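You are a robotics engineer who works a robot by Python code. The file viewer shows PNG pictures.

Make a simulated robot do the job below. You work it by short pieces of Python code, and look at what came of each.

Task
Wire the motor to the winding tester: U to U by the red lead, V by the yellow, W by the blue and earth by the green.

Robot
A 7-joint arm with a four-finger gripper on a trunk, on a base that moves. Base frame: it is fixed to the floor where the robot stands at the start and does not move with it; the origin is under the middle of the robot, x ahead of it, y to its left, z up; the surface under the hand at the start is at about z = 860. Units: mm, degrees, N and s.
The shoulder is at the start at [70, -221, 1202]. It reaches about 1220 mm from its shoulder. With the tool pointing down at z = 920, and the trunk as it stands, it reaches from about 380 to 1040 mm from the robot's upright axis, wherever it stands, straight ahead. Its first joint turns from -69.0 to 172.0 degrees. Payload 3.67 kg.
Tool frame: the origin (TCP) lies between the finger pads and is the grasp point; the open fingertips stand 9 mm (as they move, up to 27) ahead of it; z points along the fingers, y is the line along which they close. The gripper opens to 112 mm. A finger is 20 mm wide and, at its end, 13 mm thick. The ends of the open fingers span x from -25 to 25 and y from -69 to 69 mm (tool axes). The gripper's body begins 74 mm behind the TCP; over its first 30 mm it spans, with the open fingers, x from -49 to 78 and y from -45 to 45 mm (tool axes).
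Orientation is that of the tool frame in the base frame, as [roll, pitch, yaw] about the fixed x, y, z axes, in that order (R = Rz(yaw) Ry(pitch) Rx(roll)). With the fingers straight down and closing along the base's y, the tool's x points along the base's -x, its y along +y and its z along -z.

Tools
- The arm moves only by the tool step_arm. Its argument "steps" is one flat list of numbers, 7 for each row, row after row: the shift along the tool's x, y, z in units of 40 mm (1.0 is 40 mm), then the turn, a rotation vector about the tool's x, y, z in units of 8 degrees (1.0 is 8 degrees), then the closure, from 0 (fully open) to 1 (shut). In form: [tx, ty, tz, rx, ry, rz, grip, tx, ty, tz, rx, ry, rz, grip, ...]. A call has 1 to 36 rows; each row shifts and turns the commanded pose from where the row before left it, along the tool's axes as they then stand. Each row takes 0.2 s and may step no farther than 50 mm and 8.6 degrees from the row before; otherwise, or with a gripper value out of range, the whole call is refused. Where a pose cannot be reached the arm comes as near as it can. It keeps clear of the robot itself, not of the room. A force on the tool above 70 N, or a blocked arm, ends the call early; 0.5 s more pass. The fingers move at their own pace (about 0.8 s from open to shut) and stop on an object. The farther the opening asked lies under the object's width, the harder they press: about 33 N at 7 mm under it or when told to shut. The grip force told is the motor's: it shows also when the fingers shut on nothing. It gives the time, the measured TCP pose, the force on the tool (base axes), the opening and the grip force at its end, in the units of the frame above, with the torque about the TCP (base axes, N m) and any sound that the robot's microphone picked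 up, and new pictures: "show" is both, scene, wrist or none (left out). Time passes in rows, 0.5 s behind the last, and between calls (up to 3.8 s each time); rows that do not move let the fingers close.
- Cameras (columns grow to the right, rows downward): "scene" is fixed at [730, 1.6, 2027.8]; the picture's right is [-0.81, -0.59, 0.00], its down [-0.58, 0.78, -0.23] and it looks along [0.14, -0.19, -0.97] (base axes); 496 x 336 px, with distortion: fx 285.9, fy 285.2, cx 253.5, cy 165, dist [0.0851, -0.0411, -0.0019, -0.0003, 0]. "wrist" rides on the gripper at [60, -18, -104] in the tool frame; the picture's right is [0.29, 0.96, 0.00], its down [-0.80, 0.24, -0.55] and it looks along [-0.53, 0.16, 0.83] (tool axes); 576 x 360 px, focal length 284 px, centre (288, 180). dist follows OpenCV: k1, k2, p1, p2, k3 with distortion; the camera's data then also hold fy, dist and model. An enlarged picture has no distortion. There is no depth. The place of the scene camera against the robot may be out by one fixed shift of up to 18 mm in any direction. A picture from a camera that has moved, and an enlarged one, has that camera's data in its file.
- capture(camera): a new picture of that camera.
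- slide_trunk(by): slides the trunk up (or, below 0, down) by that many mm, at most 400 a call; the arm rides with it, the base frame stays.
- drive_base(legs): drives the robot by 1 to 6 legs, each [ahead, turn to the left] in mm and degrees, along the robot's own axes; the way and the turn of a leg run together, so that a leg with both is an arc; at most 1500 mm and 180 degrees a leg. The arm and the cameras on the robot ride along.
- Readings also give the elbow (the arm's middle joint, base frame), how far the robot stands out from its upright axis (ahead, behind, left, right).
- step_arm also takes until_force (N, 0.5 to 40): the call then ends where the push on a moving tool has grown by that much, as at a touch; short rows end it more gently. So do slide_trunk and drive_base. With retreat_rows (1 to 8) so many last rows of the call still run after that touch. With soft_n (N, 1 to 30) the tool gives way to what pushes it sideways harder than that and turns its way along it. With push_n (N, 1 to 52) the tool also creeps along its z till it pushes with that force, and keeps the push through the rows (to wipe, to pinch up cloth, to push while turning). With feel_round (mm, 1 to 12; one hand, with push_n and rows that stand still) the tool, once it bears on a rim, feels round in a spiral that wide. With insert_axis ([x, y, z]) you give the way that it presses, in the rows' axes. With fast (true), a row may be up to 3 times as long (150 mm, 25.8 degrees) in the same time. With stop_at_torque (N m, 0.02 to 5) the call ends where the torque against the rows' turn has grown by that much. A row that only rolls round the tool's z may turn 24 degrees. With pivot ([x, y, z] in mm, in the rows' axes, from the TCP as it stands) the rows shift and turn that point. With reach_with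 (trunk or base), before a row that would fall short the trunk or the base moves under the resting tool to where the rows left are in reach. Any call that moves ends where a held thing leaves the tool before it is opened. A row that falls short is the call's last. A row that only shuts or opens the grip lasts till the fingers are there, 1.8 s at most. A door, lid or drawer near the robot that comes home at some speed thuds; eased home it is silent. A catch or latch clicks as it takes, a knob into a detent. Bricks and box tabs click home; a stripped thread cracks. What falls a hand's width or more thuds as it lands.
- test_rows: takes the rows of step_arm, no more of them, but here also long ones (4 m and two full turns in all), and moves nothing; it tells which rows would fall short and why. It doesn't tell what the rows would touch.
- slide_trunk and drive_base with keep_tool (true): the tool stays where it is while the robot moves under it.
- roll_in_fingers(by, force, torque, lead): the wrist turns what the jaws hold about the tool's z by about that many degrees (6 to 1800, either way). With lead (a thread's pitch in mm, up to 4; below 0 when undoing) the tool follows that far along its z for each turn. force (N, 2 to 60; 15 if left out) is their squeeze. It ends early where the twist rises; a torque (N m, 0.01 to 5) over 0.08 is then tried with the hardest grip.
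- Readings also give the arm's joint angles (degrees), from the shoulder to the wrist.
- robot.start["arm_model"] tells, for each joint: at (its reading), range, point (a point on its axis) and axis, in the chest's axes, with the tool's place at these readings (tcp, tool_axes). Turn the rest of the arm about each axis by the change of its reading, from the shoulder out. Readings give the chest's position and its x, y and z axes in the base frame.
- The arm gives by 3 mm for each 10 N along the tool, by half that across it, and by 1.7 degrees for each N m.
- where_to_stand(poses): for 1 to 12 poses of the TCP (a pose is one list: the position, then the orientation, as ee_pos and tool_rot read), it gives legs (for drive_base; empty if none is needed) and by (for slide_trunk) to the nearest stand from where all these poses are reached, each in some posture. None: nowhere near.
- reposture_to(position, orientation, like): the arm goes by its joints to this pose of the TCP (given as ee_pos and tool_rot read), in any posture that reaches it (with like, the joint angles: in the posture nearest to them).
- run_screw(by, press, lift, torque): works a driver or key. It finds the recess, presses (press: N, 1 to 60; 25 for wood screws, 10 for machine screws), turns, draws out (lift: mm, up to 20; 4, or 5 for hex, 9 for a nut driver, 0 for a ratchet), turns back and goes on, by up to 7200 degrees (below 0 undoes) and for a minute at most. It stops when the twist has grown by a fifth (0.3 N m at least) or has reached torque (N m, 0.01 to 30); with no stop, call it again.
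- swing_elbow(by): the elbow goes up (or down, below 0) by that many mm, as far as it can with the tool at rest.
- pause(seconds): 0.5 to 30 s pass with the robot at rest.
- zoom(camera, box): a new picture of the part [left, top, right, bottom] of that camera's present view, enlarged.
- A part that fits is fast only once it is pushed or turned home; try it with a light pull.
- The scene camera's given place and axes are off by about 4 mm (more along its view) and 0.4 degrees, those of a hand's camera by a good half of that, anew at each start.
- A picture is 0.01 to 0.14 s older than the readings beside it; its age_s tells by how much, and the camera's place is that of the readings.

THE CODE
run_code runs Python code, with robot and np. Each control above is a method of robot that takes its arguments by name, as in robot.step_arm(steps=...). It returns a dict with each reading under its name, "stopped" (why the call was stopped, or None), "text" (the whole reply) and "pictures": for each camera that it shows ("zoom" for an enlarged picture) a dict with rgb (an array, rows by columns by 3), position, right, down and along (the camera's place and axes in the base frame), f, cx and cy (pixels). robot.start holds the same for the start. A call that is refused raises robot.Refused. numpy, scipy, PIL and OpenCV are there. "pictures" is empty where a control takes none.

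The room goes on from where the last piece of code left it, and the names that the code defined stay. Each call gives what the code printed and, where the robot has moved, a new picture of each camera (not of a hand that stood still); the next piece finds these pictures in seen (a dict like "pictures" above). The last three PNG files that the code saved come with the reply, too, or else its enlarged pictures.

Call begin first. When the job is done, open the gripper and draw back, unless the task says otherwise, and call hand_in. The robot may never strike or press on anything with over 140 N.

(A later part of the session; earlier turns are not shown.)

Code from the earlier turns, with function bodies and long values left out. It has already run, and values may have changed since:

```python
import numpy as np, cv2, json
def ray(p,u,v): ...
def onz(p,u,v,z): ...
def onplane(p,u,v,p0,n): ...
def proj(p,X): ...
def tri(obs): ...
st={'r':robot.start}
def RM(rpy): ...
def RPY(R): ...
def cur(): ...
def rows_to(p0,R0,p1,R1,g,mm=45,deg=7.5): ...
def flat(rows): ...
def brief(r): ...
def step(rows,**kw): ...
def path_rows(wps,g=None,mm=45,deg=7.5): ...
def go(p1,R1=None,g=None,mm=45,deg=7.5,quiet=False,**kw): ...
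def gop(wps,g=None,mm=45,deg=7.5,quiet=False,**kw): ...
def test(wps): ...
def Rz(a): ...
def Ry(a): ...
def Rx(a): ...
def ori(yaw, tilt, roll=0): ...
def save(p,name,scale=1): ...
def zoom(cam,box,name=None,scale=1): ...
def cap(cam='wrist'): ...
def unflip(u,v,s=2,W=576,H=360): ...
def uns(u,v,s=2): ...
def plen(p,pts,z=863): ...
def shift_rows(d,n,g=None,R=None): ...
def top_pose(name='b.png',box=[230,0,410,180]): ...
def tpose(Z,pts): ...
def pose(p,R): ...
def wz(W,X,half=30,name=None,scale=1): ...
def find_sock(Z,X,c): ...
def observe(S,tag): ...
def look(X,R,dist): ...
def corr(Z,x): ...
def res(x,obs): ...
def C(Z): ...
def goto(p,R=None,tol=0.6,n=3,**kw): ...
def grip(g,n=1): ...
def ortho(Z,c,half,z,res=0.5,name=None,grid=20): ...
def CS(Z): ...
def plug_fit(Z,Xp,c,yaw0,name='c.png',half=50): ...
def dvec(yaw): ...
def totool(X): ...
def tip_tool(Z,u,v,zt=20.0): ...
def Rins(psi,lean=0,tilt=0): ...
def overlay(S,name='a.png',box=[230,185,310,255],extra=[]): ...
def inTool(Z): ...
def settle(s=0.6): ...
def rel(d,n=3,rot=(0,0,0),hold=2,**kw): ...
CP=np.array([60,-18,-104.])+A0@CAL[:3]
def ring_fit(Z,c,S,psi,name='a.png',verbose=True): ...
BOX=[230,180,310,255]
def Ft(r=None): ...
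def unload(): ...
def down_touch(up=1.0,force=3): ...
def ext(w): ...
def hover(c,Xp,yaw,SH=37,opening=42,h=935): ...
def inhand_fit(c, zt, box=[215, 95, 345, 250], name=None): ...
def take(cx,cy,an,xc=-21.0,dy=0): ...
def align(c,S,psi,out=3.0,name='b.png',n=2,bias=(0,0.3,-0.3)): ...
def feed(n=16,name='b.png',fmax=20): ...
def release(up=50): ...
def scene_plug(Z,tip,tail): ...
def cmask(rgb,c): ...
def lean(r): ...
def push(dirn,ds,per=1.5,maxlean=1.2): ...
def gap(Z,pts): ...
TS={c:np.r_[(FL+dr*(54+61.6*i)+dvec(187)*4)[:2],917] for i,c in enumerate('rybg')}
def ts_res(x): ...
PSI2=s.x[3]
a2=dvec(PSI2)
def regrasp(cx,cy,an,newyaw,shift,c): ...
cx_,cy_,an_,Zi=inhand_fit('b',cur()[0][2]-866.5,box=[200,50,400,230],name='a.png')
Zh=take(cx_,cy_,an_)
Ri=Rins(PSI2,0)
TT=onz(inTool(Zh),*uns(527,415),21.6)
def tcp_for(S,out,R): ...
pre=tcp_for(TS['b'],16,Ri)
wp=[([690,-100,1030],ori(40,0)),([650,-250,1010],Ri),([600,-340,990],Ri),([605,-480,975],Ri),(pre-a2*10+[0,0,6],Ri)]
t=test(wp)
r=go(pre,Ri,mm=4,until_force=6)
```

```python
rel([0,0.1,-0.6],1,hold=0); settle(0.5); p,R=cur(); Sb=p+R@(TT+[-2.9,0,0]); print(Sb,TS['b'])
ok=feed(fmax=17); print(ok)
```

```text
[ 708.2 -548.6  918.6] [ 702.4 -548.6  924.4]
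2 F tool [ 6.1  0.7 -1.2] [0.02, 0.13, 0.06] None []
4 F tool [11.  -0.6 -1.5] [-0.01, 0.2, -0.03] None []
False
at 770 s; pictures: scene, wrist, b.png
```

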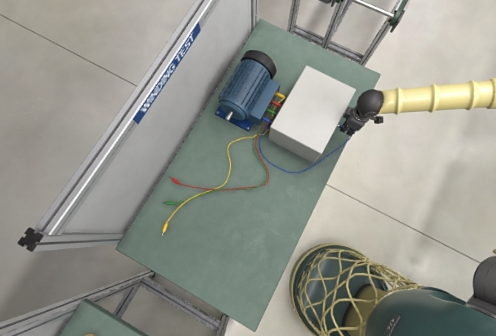

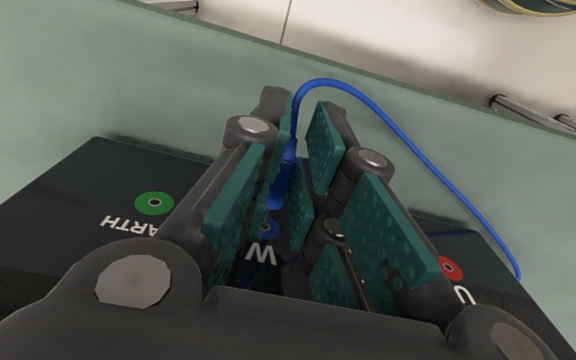

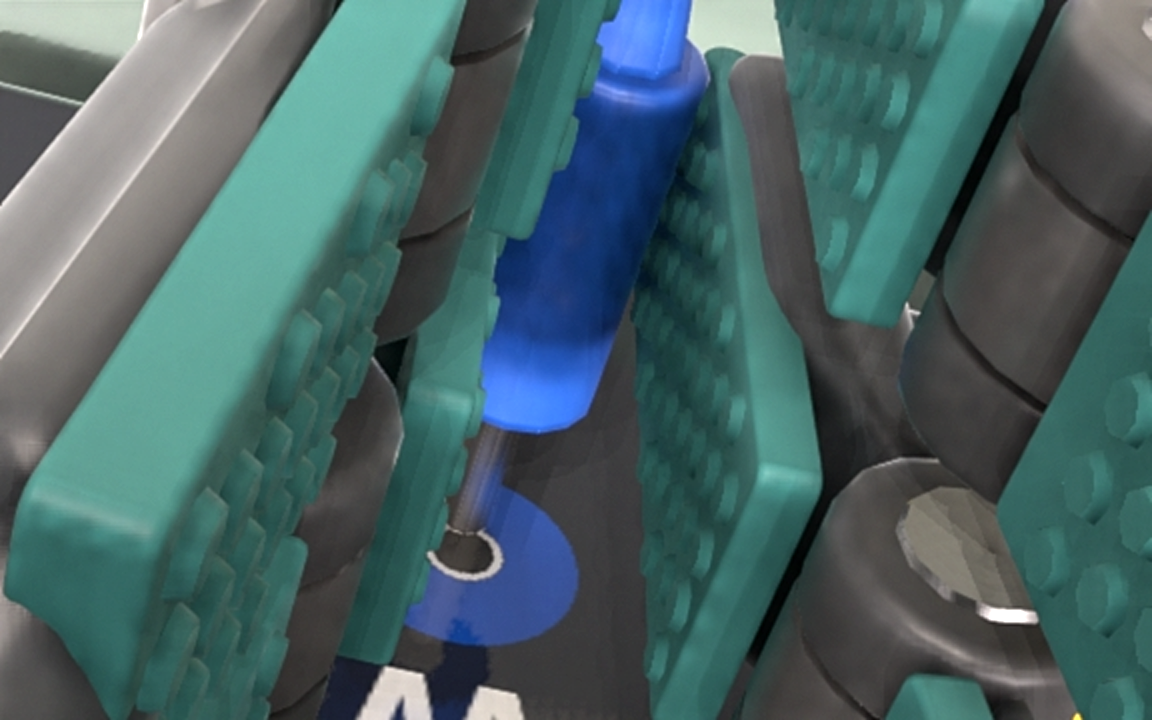

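```python
Z=zoom('wrist',BOX); X=ring_fit(Z,'b',TS['b'],PSI2,None)
KS=(TT[0]-CP[0])/(X[0]-CP[0]); print('scale',KS,'ring dia',19.9*KS,'socket-tip',CP+(X-CP)*KS-TT)
_rf=ring_fit
def ring_fit(Z,c,S,psi,name='a.png',verbose=True):
    X=_rf(Z,c,S,psi,name,False); X=CP+(X-CP)*KS; p,R=cur()
    if verbose: print('socket-tip',X-TT,'by map',R.T@(S-p)-TT)
    return X
r=rel([8,0,0],4); print(Ft())
align('b',TS['b'],PSI2)
```

```text
ring n 46 mad 0.012 socket-tip [-2.3  0.  -0.7] by map [ 3.1  0.6 -6.2]
scale 0.9793737747720174 ring dia 19.489538117963143 socket-tip [ 0.  -0.4 -3.2]
[0.6 0.2 0.2]
socket-tip [-3.8  0.2 -3.1] by map [-0.7  0.4 -5.5]
socket-tip [-3.8 -0.5 -0.5] by map [-0.4  0.9 -3.9]
socket-tip [-2.4 -0.5  1.4] by map [ 0.1  1.6 -1.5]
at 774 s; pictures: scene, wrist, b.png
```

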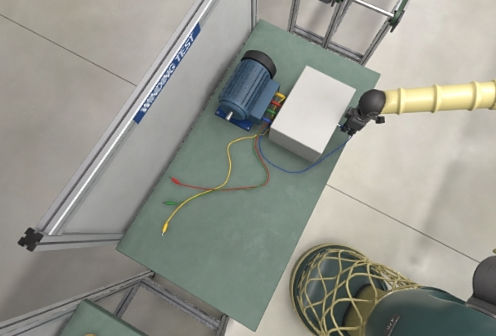

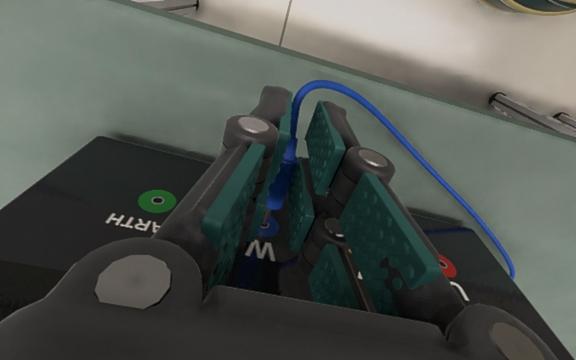

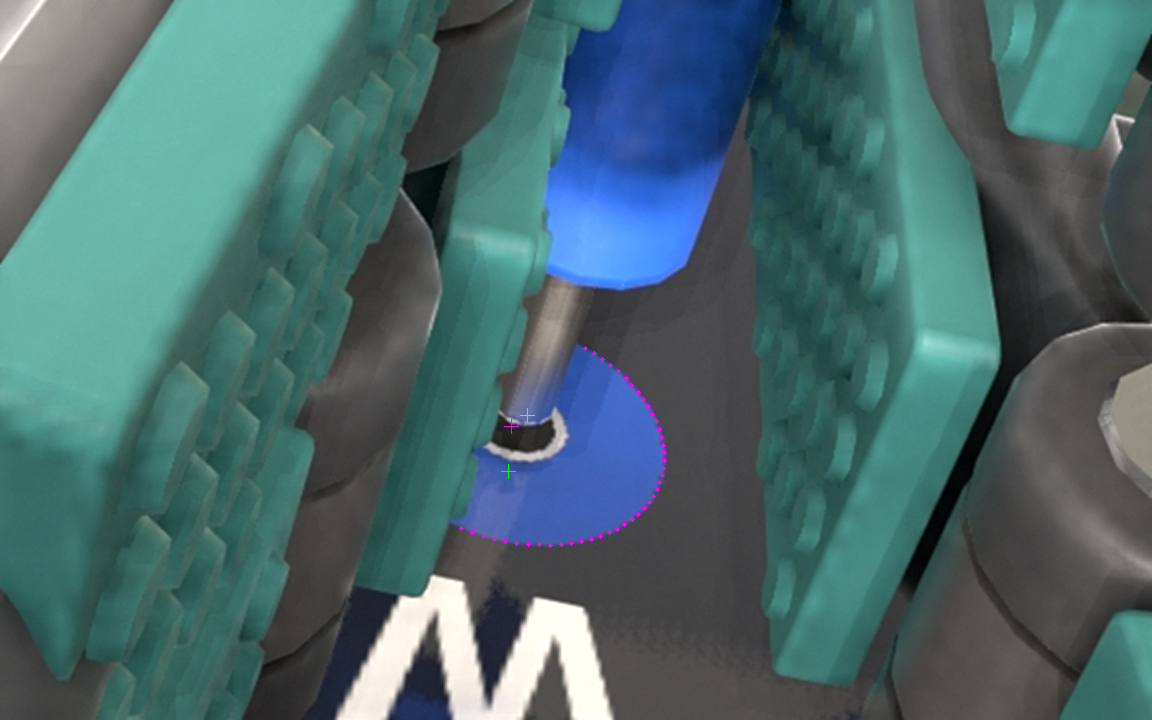

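```python
rel([0,-0.2,0.8],2,hold=1); settle(0.8); X=ring_fit(zoom('wrist',BOX),'b',TS['b'],PSI2,'a.png')
ok=feed(fmax=17); print(ok)
```

```text
socket-tip [-2.  -0.3  1. ] by map [ 1.9  1.6 -1.5]
2 F tool [0.5 0.5 0.1] [0.03, -0.03, 0.02] None []
4 F tool [0.1 0.1 0.4] [-0.01, 0.05, -0.03] None []
6 F tool [-0.3 -0.1 -0.7] [-0.03, -0.07, -0.01] None []
8 F tool [ 1.2 -0.9 -2.1] [-0.03, -0.01, -0.04] None []
10 F tool [ 2.4 -0.1 -1.6] [0.0, 0.01, -0.05] None []
12 F tool [ 3.1 -1.2 -1.6] [0.0, 0.02, -0.05] None []
14 F tool [ 4.7 -1.  -2.6] [-0.02, 0.08, -0.03] None []
16 F tool [10.3  0.2 -2.5] [-0.06, 0.1, 0.03] None []
18 F tool [11.7 -0.5 -1.2] [0.0, 0.16, 0.02] None []
20 F tool [8.2 0.8 0. ] [0.0, 0.21, 0.02] None ['heard: snap']
22 F tool [10.9  1.7  0.4] [0.0, 0.2, 0.04] None []
24 F tool [15.8 -0.9 -0.9] [0.0, 0.23, -0.02] None []
26 F tool [20.8 -0.  -2.1] [-0.05, 0.29, -0.03] None []
True
at 790 s; pictures: scene, wrist, a.png, b.png
```

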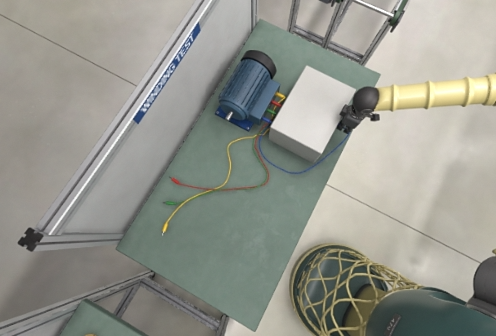

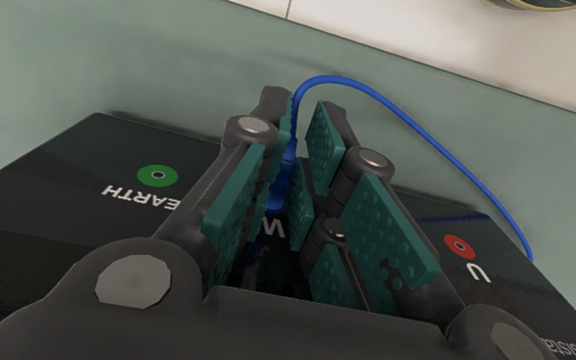

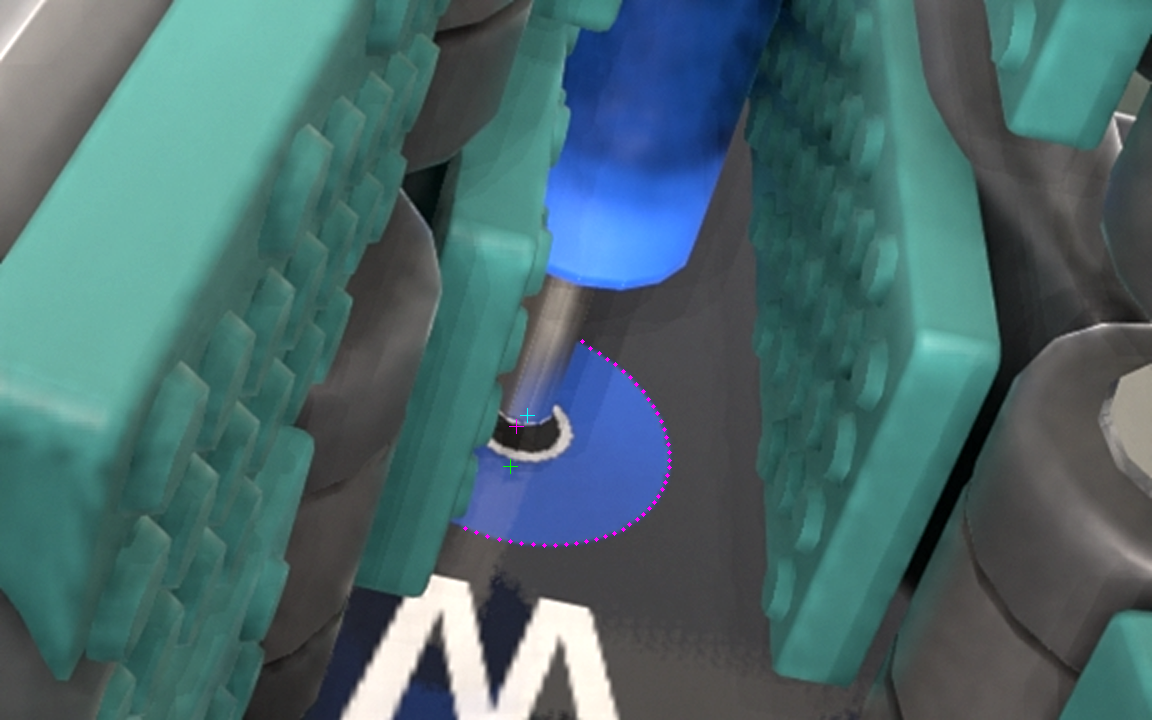

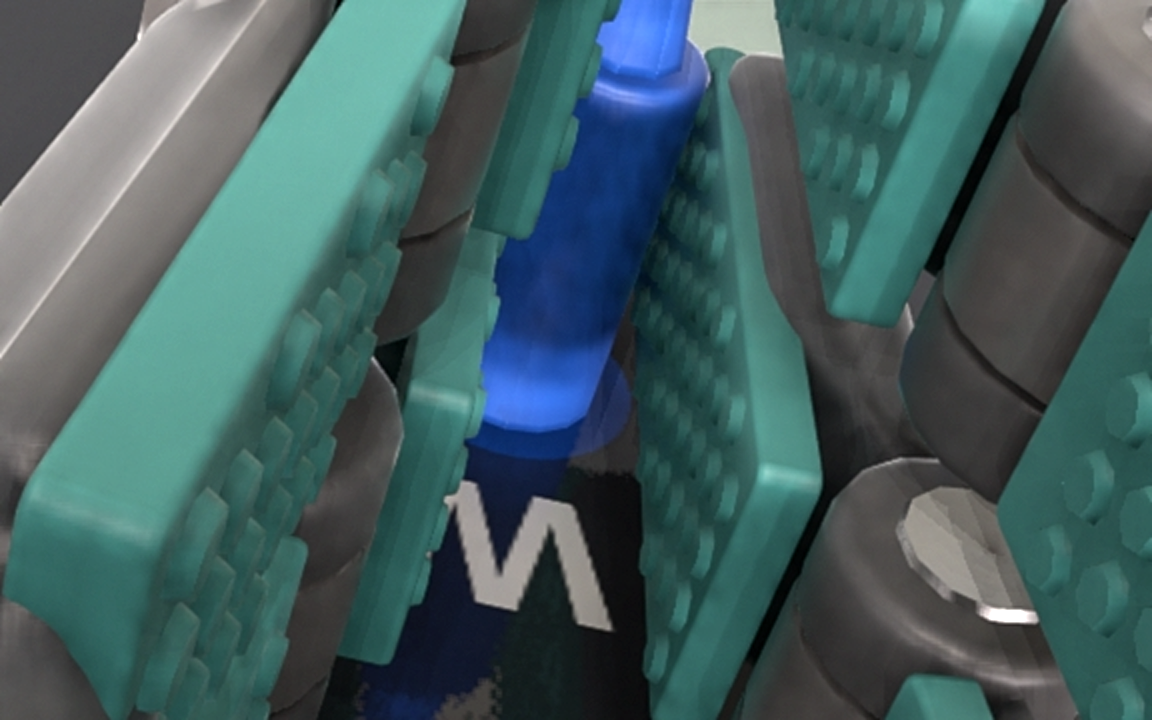

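```python
release(up=60)
r=go([620,-490,1010],ori(7,10),g=0.1,mm=20); settle(0.5)
Wf=C(cap()); save(Wf,'c.png',1.7)
r=go([640,-400,1130],ori(7,0))
r=robot.slide_trunk(by=-60); st['r']=r
wp=[([750,-250,1120],ori(7,0)),look([970,0,862],ori(15,0),330)]; t=test(wp); r=gop(wp,g=0); settle(0.5)
W=C(cap()); _=ortho(W,(960,20),200,862,0.45,'a.png',20)
Zs=zoom('scene',[130,110,330,270],'b.png',2)
```

```text
unload [17.7  0.3 -2.6]
unload [ 6.8 -0.7  0.3]
unload [ 5.9 -0.8 -1.5]
unload [ 2.6 -2.4  0.2]
t 795.2 pos [ 670.9 -553.3  945.4] rot [ 180.     0.  -173.2] F [ 0.9  0.4 -0.7] T [-0.05, -0.01, 0.0] w 23.0 gf 0.2 stop None
   J [110.5, 83.2, 48.4, 113.4, -96.5, -69.6, 24.1] elbow [267.6, -752.6, 1337.6] trunk [-780.0, 60.0]
t 798.2 pos [ 670.3 -553.  1003.8] rot [ 180.     0.  -173.2] F [ 0.3 -0.9 -0.4] T [0.01, 0.01, -0.02] w 23.0 gf 0.2 stop None
   J [115.7, 85.5, 50.8, 115.5, -94.2, -76.9, 23.3] elbow [249.3, -751.4, 1338.6] trunk [-780.0, 60.0]
t 799.7 pos [ 618.5 -491.5 1010.1] rot [-179.8   10.2 -172.8] F [ 0.1 -0.2 -0.2] T [0.02, -0.01, -0.02] w 100.9 gf 0.2 stop None
   J [116.1, 93.0, 50.5, 129.8, -105.4, -72.1, 32.5] elbow [183.9, -760.3, 1309.4] trunk [-780.0, 60.0]
t 801.5 pos [ 640.  -399.6 1132.3] rot [ 179.6    0.3 -172.8] F [-0.9 -0.5  0.4] T [0.04, 0.01, -0.05] w 100.9 gf 0.1 stop None
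   J [119.8, 78.4, 61.0, 129.4, -85.2, -86.2, 42.6] elbow [302.4, -741.7, 1380.3] trunk [-780.0, 60.0]
every row is in reach
t 805.5 pos [ 905.6  -47.1 1057.7] rot [-179.9   -0.1 -165. ] F [-0.6 -0.1 -0.9] T [0.01, -0.03, 0.01] w 111.8 gf 0.0 stop None
   J [106.0, 26.0, 68.6, 90.0, -75.3, -76.3, 44.8] elbow [643.1, -433.4, 1386.6] trunk [-716.0, 124.0]
at 806 s; pictures: scene, wrist, c.png, a.png, b.png
```

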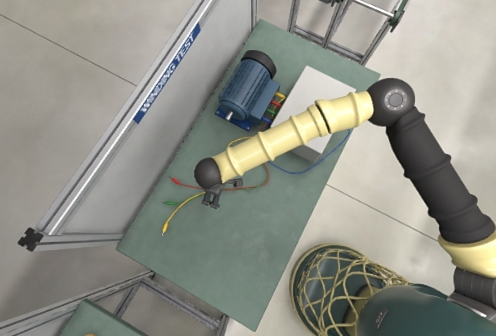

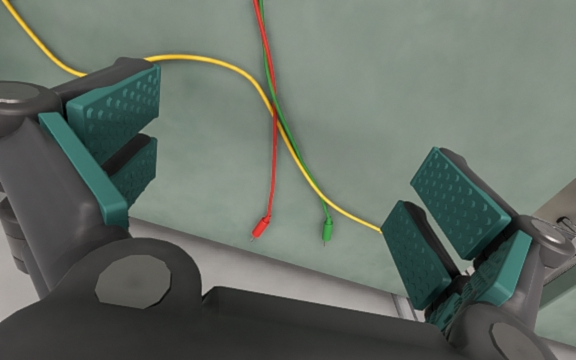

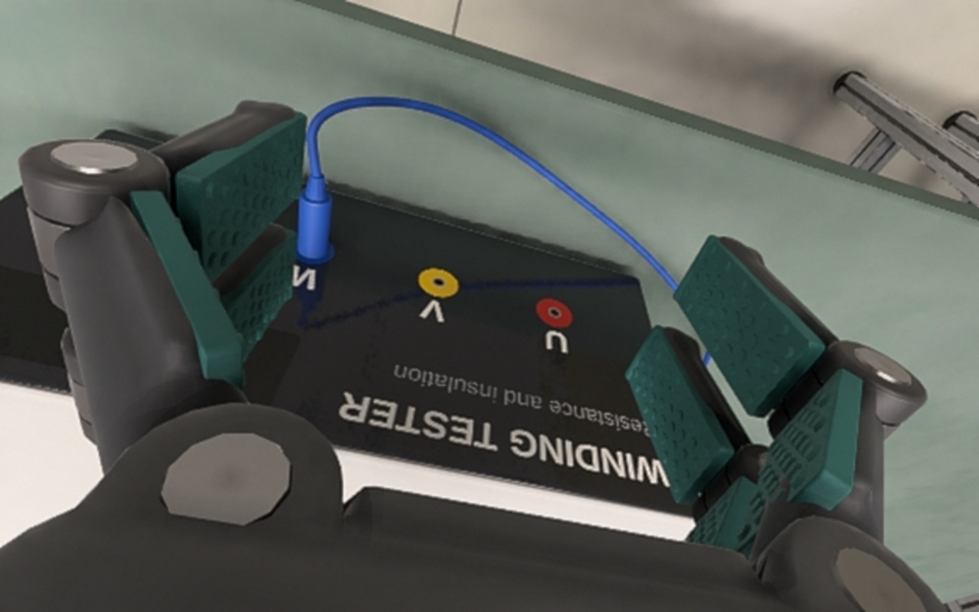

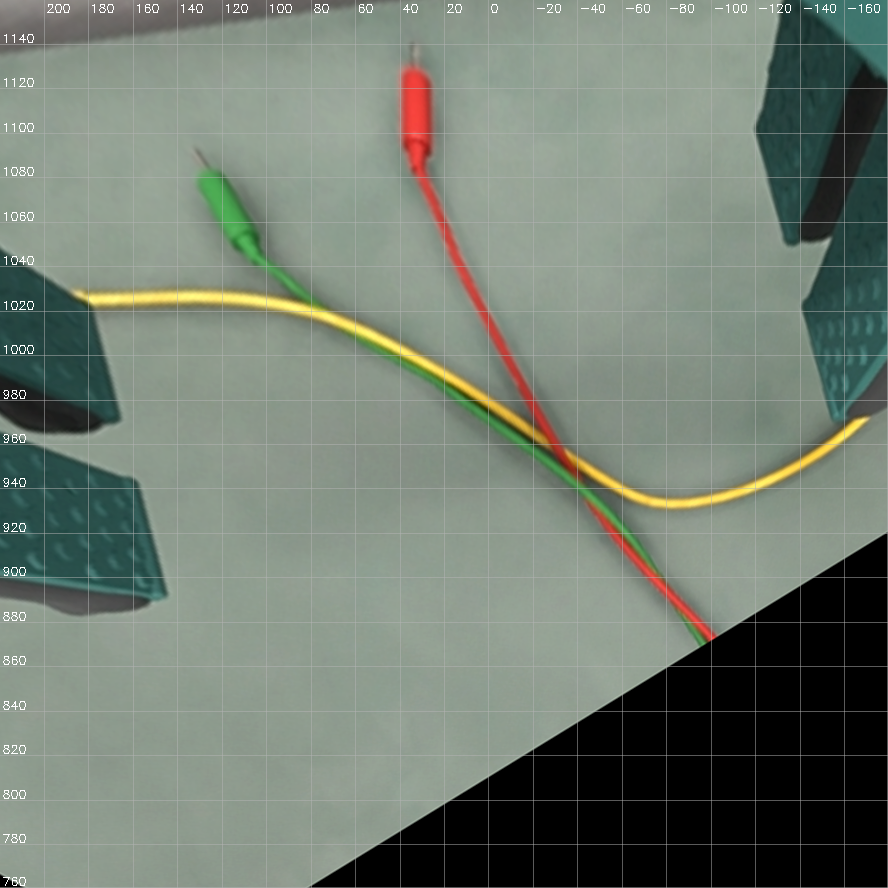

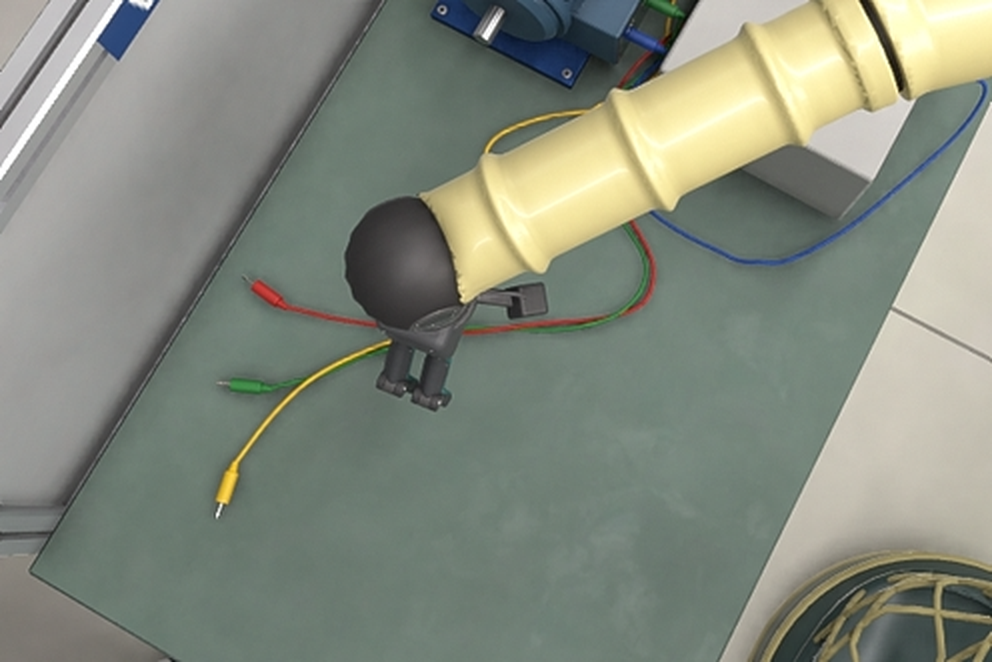

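```python
Xp,yaw=np.array([1110,32,866.5]),1.0
t=test([([1075,32,950],ori(1,0)),([1090,32,886],ori(1,0))])
print(robot.where_to_stand(poses=[pose([1090,32,886],ori(1,0))])['text'])
```

```text
every row is in reach
legs: [[0.0, 26.6], [167.7, 0.0], [0.0, -26.6]]
by: 0.0
at 806 s; pictures: scene, wrist
```

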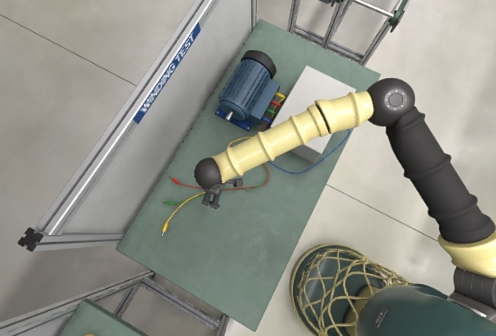

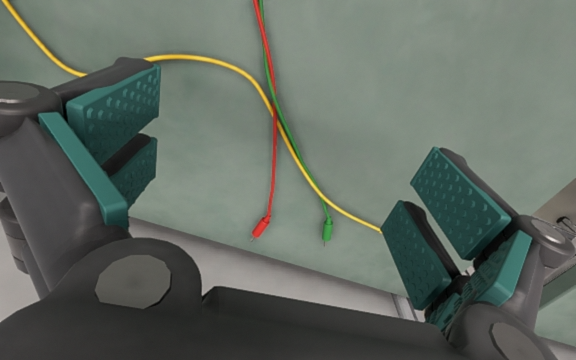

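```python
r=go([1040,32,970],ori(1,0),g=0.5,mm=25); settle(0.5)
r=go([1072,32,950],ori(1,0),mm=5,until_force=5); settle(0.5)
Xp,yaw=hover('r',Xp,yaw,opening=42); brief(st['r'])
cx_,cy_,an_,Zi=inhand_fit('r',cur()[0][2]-866.5,box=[200,50,400,230],name='a.png')
```

```text
t 808.0 pos [1044.8   33.6  969.5] rot [ 180.     0.  -178.9] F [0.5 0.6 0.7] T [0.03, 0.04, 0.04] w 55.7 gf 0.0 stop None
   J [95.6, 7.9, 67.5, 56.3, -72.8, -75.3, 44.2] elbow [689.9, -276.1, 1304.2] trunk [-716.0, 124.0]
t 810.4 pos [1069.6   31.5  949.3] rot [-179.9   -0.5 -178.8] F [-0.4 -0.4 -0.7] T [0.01, 0.01, 0.01] w 55.7 gf 0.0 stop None
   J [93.9, 4.8, 66.9, 48.2, -71.4, -76.3, 39.4] elbow [691.9, -243.9, 1277.8] trunk [-716.0, 124.0]
plug centre [1106.2   29.7] yaw 1.0 ext 18.6 -19.4 w 13.2
t 813.8 pos [1084.5   28.5  914.6] rot [ 179.8    0.  -178.9] F [-0.2 -0.5  0.4] T [-0.03, 0.0, 0.0] w 41.8 gf 0.1 stop None
   J [91.2, 2.7, 65.6, 42.7, -70.7, -74.6, 36.2] elbow [693.9, -226.3, 1253.0] trunk [-704.0, 136.0]
in tool: centre x -23.0 y -0.1 angle 0.3 width 13.2  xmin -42.5
at 814 s; pictures: scene, wrist, c.png, a.png
```

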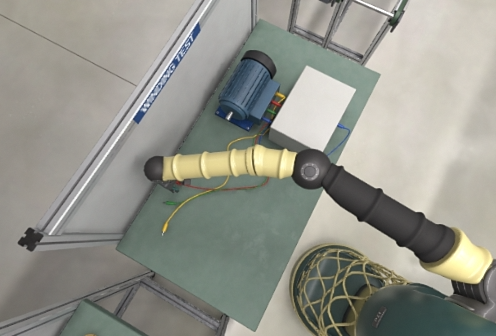

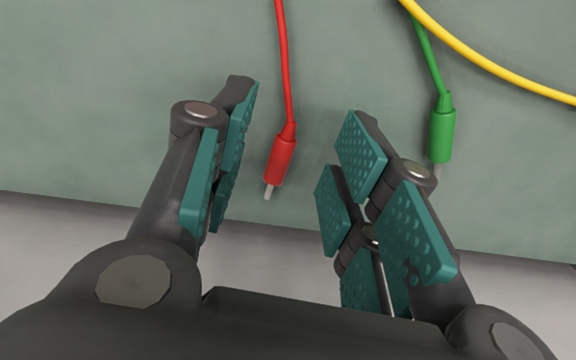

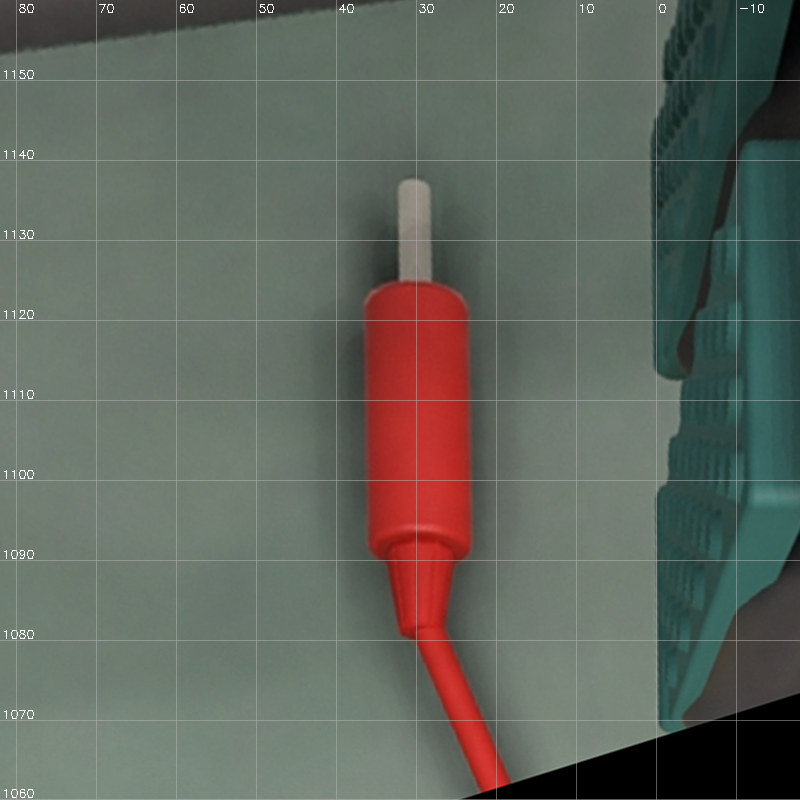

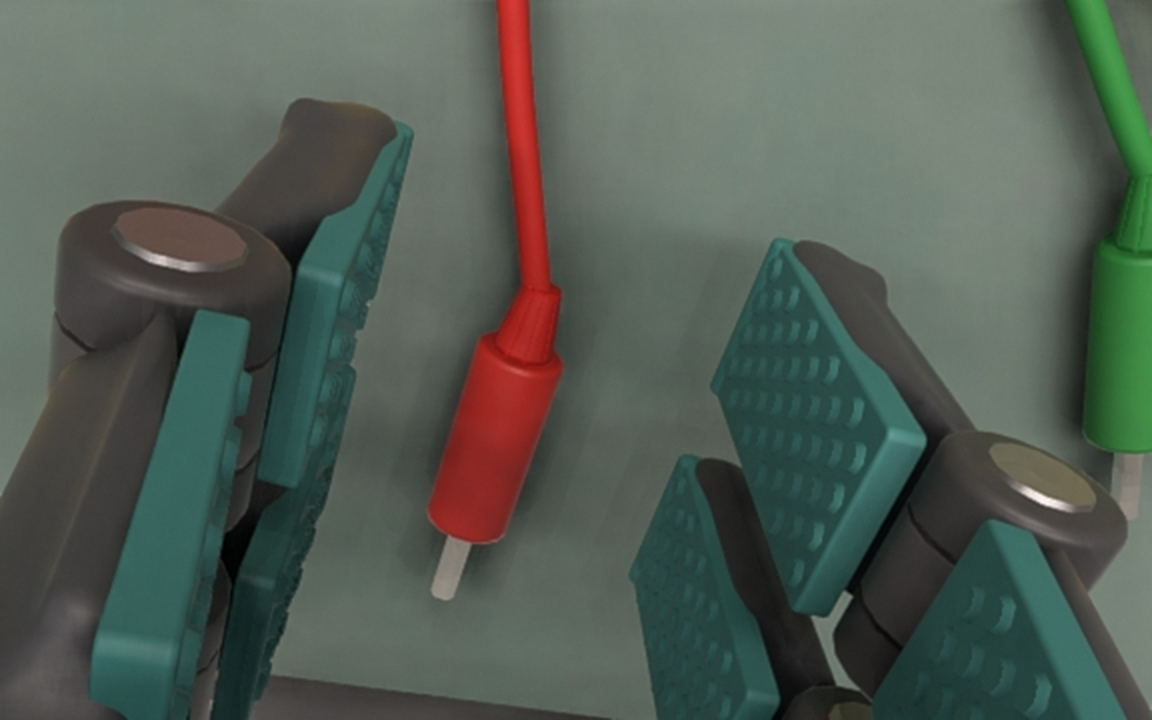

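```python
Zh=take(cx_,cy_,an_,dy=-0.5)
Ri=Rins(PSI2,0)
wp=[([980,0,1000],Ri),([800,-70,1030],Ri),([660,-220,1010],Ri),([600,-340,990],Ri)]
t=test(wp); assert 'every row' in t['text']
r=gop(wp[:2],mm=12,deg=5)
r=robot.slide_trunk(by=60,keep_tool=True); st['r']=r
r=gop(wp[2:],mm=10,deg=5)
Zs=zoom('scene',[150,90,350,260],'b.png',2)
```

```text
touch at [1085.5, 27.7, 887.1] True
t 820.2 pos [1084.8   27.9  889.5] rot [ 179.8   -0.1 -179.2] F [ 0.  -0.3 -0.2] T [-0.01, 0.0, 0.0] w 12.9 gf 32.8 stop None
   J [89.7, 1.9, 64.3, 41.0, -70.0, -73.2, 35.8] elbow [693.3, -222.0, 1238.4] trunk [-704.0, 136.0]
t 822.0 pos [1085.9   28.2  919. ] rot [ 179.8   -0.1 -179.2] F [-0.3  0.   0.5] T [-0.02, -0.02, 0.02] w 12.9 gf 32.5 stop None
   J [92.0, 2.6, 64.0, 42.7, -68.8, -74.3, 36.3] elbow [688.9, -227.6, 1254.0] trunk [-704.0, 136.0]
every row is in reach
t 828.2 pos [ 798.8  -70.3 1030.8] rot [-179.6   -0.1 -172.8] F [ 0.2  0.2 -1. ] T [-0.01, -0.03, 0.03] w 12.9 gf 32.4 stop None
   J [112.7, 30.7, 59.9, 107.8, -76.0, -68.1, 62.3] elbow [607.3, -476.9, 1425.8] trunk [-712.0, 128.0]
t 837.2 pos [ 597.9 -340.3  991.9] rot [ 179.9   -0.1 -173.2] F [-0.4  0.5 -0.4] T [0.01, 0.0, 0.02] w 12.9 gf 32.3 stop None
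   J [120.8, 69.1, 39.1, 134.9, -98.0, -67.4, 56.2] elbow [366.4, -717.5, 1401.3] trunk [-772.0, 68.0]
at 837 s; pictures: scene, wrist, a.png, b.png
```

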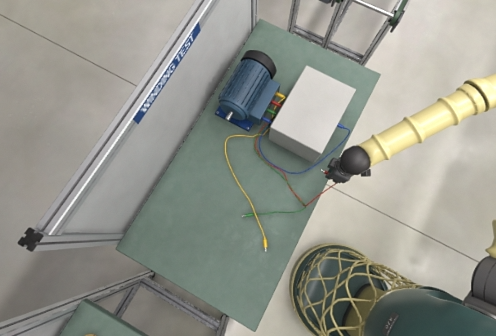

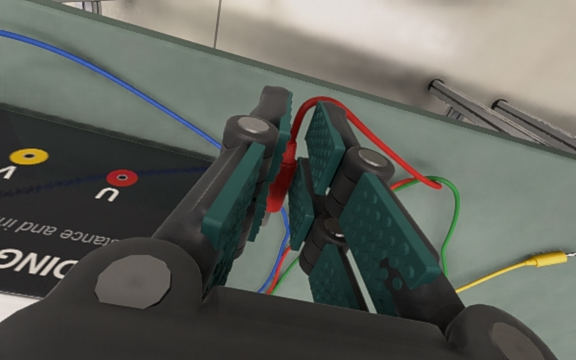

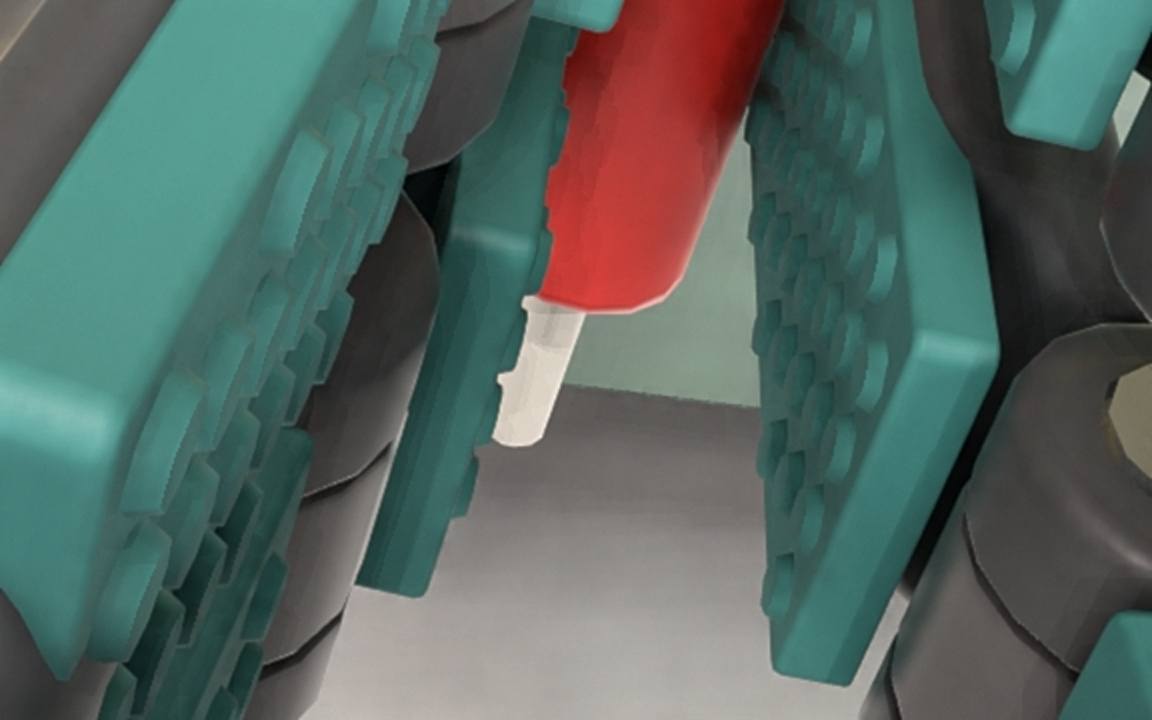

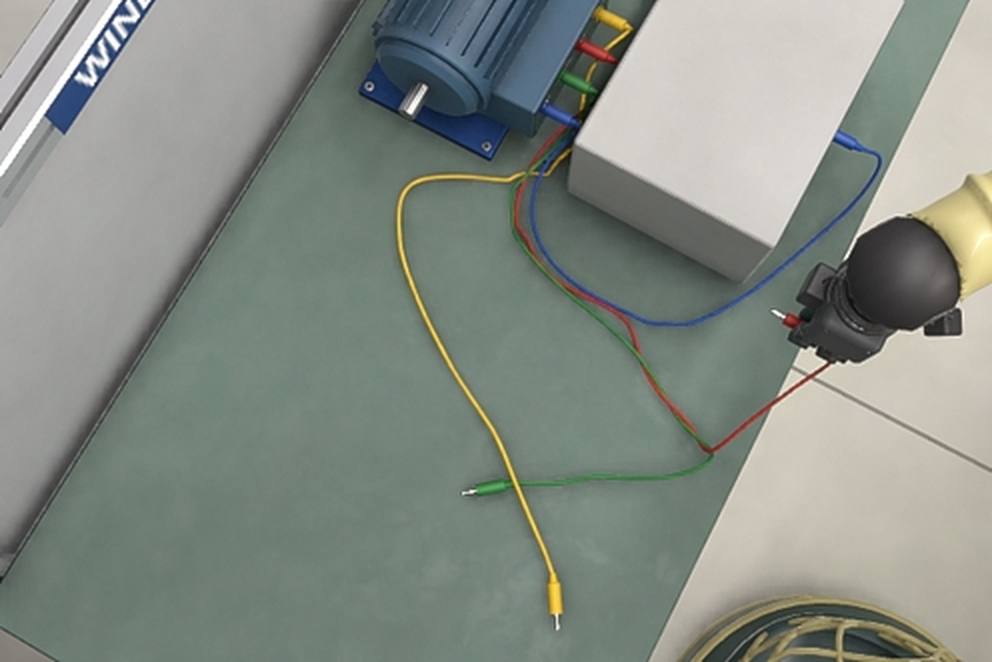

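```python
TT=onz(inTool(Zh),*uns(518,439),21.7); print(TT)
for c in TS: TS[c]=TS[c]+a2*3+np.array([0,0,-2.3])
pre=tcp_for(TS['r'],12,Ri); print(pre)
r=gop([([602,-400,980],Ri),(pre-a2*8+[0,0,6],Ri)],mm=8,until_force=5); settle(0.5)
r=go(pre,Ri,mm=4,until_force=6)
align('r',TS['r'],PSI2,bias=(0,0.3,-0.7))
```

```text
[-53.9  -0.   21.7]
[ 625.3 -437.9  943.8]
t 842.4 pos [ 618.8 -439.9  949.4] rot [-180.    -0.1 -173.2] F [-0.7  0.2 -0.5] T [0.01, -0.01, -0.01] w 12.9 gf 32.5 stop None
   J [122.5, 77.9, 33.9, 127.1, -99.8, -67.0, 41.5] elbow [299.7, -743.2, 1367.8] trunk [-772.0, 68.0]
t 844.1 pos [ 625.7 -437.7  942.9] rot [ 179.8    0.4 -172.8] F [-0.9  0.2  0.4] T [0.01, -0.02, 0.03] w 12.9 gf 32.7 stop None
   J [116.4, 77.4, 38.5, 125.9, -101.1, -65.7, 41.3] elbow [309.2, -741.1, 1365.9] trunk [-772.0, 68.0]
socket-tip [-13.3  -1.4   0. ] by map [-11.3  -0.6  -0.3]
socket-tip [-2.  -0.5 -0. ] by map [-0.5  1.  -0. ]
socket-tip [-2.9 -0.5  1.1] by map [-1.9  0.2  1.9]
at 847 s; pictures: scene, wrist, b.png
```

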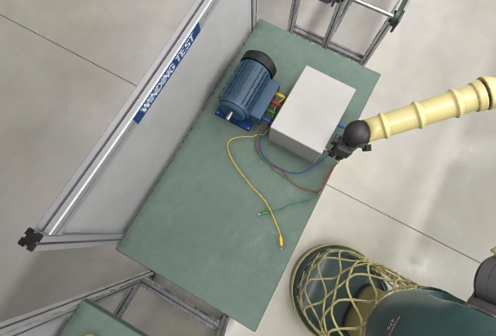

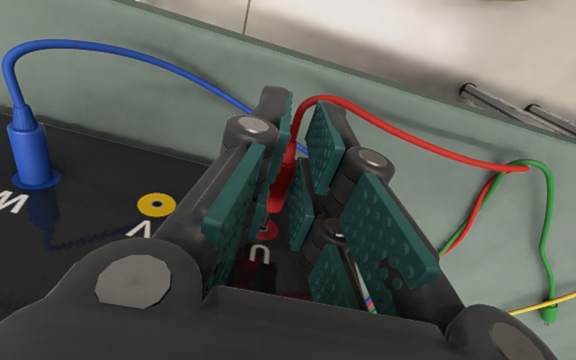

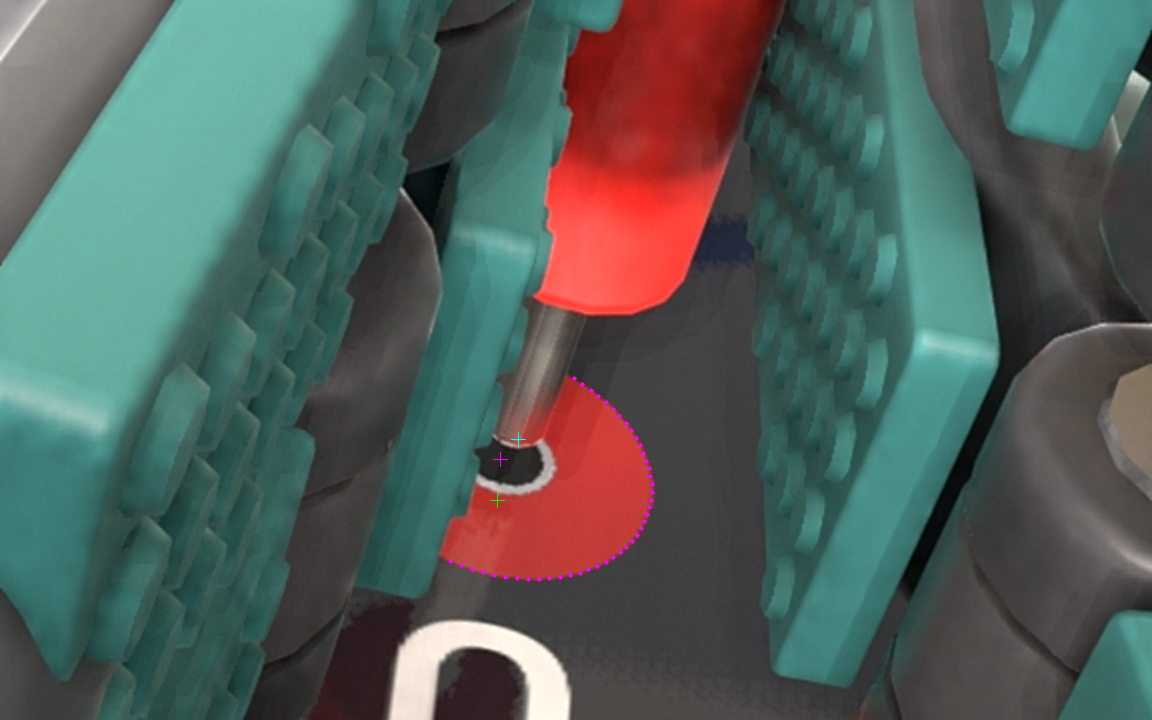

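```python
ok=feed(fmax=17); print(ok)
if ok:
    release(up=60)
    r=go([610,-400,1060],ori(7,0),g=0.3,mm=25)
    Zs=zoom('scene',[190,100,370,270],'c.png',2)
```

```text
2 F tool [0.1 0.8 0.3] [0.01, -0.04, -0.04] None []
4 F tool [-0.2 -0.4  0.1] [-0.01, -0.01, 0.01] None []
6 F tool [-0.2 -0.1  0.8] [0.05, -0.04, 0.01] None []
8 F tool [ 1.2 -0.7 -0.4] [0.0, 0.01, -0.04] None []
10 F tool [ 4.8 -1.2 -2.3] [-0.04, 0.0, -0.06] None []
12 F tool [ 2.4  0.6 -0. ] [-0.02, 0.08, 0.05] None []
14 F tool [ 3.2 -0.2  1.1] [0.0, 0.12, 0.0] None []
16 F tool [ 6.  -0.6  0.8] [-0.03, 0.15, -0.02] None []
18 F tool [8.9 1.2 1. ] [-0.01, 0.23, 0.02] None []
20 F tool [11.6 -1.5 -0.4] [-0.02, 0.23, -0.06] None []
22 F tool [8.6 1.4 1.3] [-0.01, 0.2, 0.04] None ['heard: snap']
24 F tool [14.1  0.5  0.7] [-0.02, 0.23, -0.06] None []
26 F tool [17.  -0.5 -0.7] [-0.04, 0.34, -0.06] None []
True
unload [12.9 -1.3  1.4]
unload [ 7.3  1.3 -1.1]
unload [ 2.9  0.9 -0.6]
t 865.9 pos [ 655.  -435.6  942.4] rot [ 179.5    0.2 -172.7] F [-0.5  0.2  0.2] T [0.02, -0.01, 0.05] w 23.1 gf 0.0 stop None
   J [116.0, 73.7, 38.8, 122.5, -98.3, -63.8, 40.6] elbow [339.4, -731.2, 1378.3] trunk [-779.0, 61.0]
t 869.2 pos [ 656.2 -434.1 1004.3] rot [ 179.7    0.3 -172.7] F [ 0.3 -0.5 -0.2] T [0.04, -0.01, 0.02] w 23.1 gf 0.0 stop None
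   J [122.5, 76.0, 40.0, 124.5, -94.1, -70.3, 38.9] elbow [316.1, -738.7, 1385.9] trunk [-779.0, 61.0]
t 870.5 pos [ 611.2 -400.7 1060.2] rot [-179.6    0.3 -172.8] F [-0.1  0.2 -0.7] T [-0.01, -0.02, -0.01] w 79.2 gf 0.0 stop None
   J [127.8, 79.1, 42.8, 133.0, -92.4, -78.4, 44.5] elbow [288.5, -743.8, 1379.7] trunk [-772.0, 68.0]
at 870 s; pictures: scene, wrist, b.png, c.png
```

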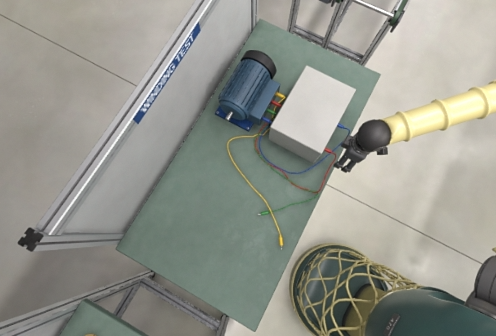

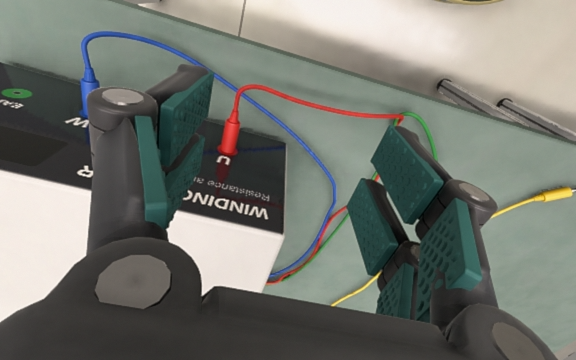

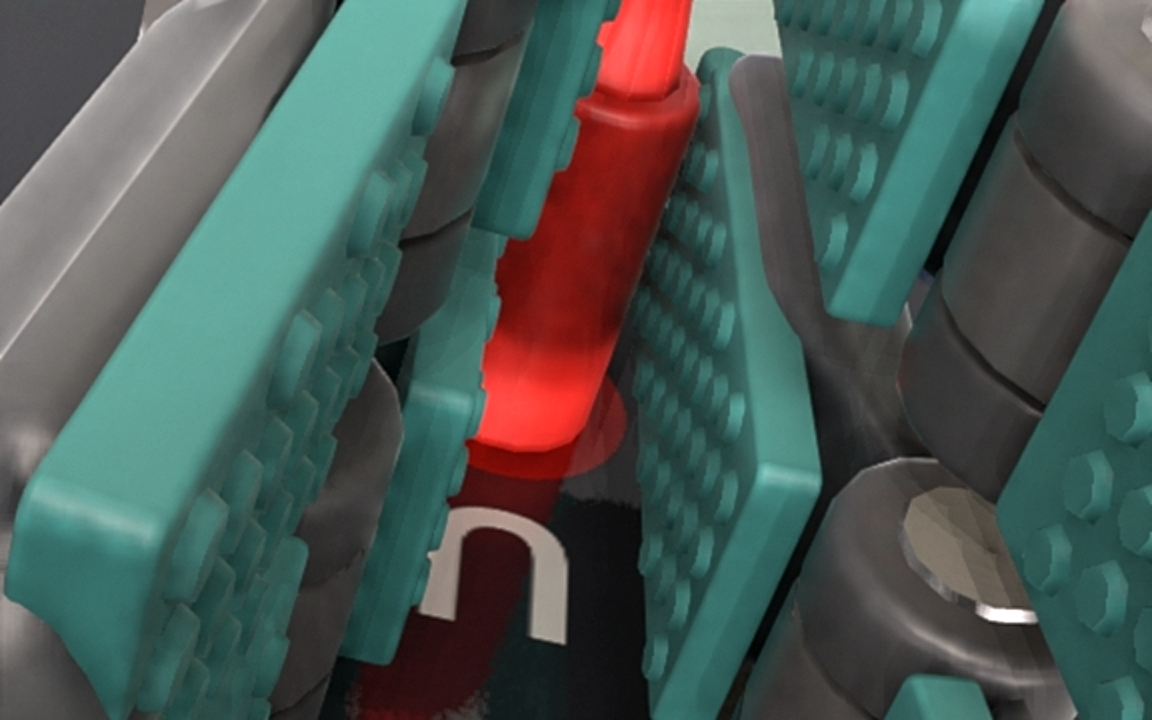

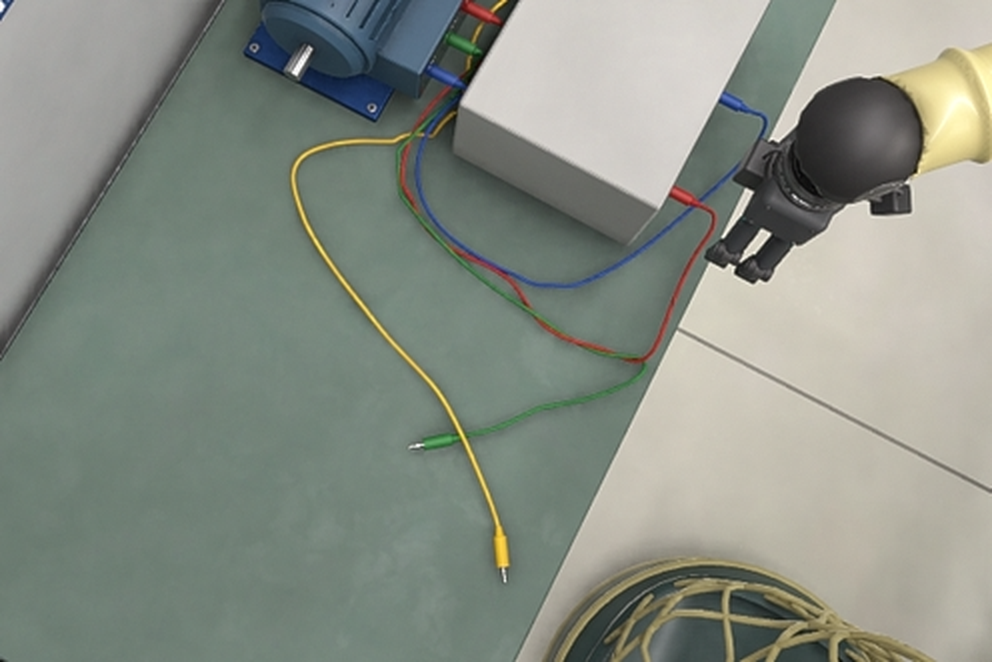

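```python
Xp,yaw=scene_plug(Zs,(504,581),(500,526)); yaw%=360; print(Xp,yaw)
wp=[([650,-200,1060],ori(40,0)),([Xp[0]+25,Xp[1]-20,1000],ori(yaw,0))]
t=test(wp); r=gop(wp,g=0.5); settle(0.5)
Xp,yaw=hover('y',Xp,yaw,opening=42); brief(st['r'])
cx_,cy_,an_,Zi=inhand_fit('y',cur()[0][2]-866.5,box=[200,50,400,230],name='a.png')
```

```text
[616.7 -31.6 866.5] 129.28787492750968
every row is in reach
t 874.3 pos [640.2 -50.9 999.5] rot [179.6   0.3 -50.8] F [ 0.6 -0.7 -0.1] T [-0.01, -0.01, 0.0] w 55.7 gf 0.0 stop None
   J [109.1, 30.0, 55.7, 126.6, -90.2, -60.7, -37.3] elbow [622.3, -470.7, 1455.1] trunk [-772.0, 68.0]
plug centre [612.3 -28.7] yaw 131.4 ext 18.7 -19.5 w 13.5
t 877.9 pos [625.9 -44.5 910.3] rot [-180.     0.   -48.2] F [0.4 0.  1. ] T [-0.04, -0.03, -0.02] w 41.5 gf 0.1 stop None
   J [101.5, 26.7, 51.5, 124.6, -100.9, -56.8, -33.7] elbow [644.8, -445.9, 1401.3] trunk [-772.0, 68.0]
in tool: centre x -20.6 y -0.7 angle 0.0 width 13.3  xmin -39.8
at 878 s; pictures: scene, wrist, c.png, a.png
```

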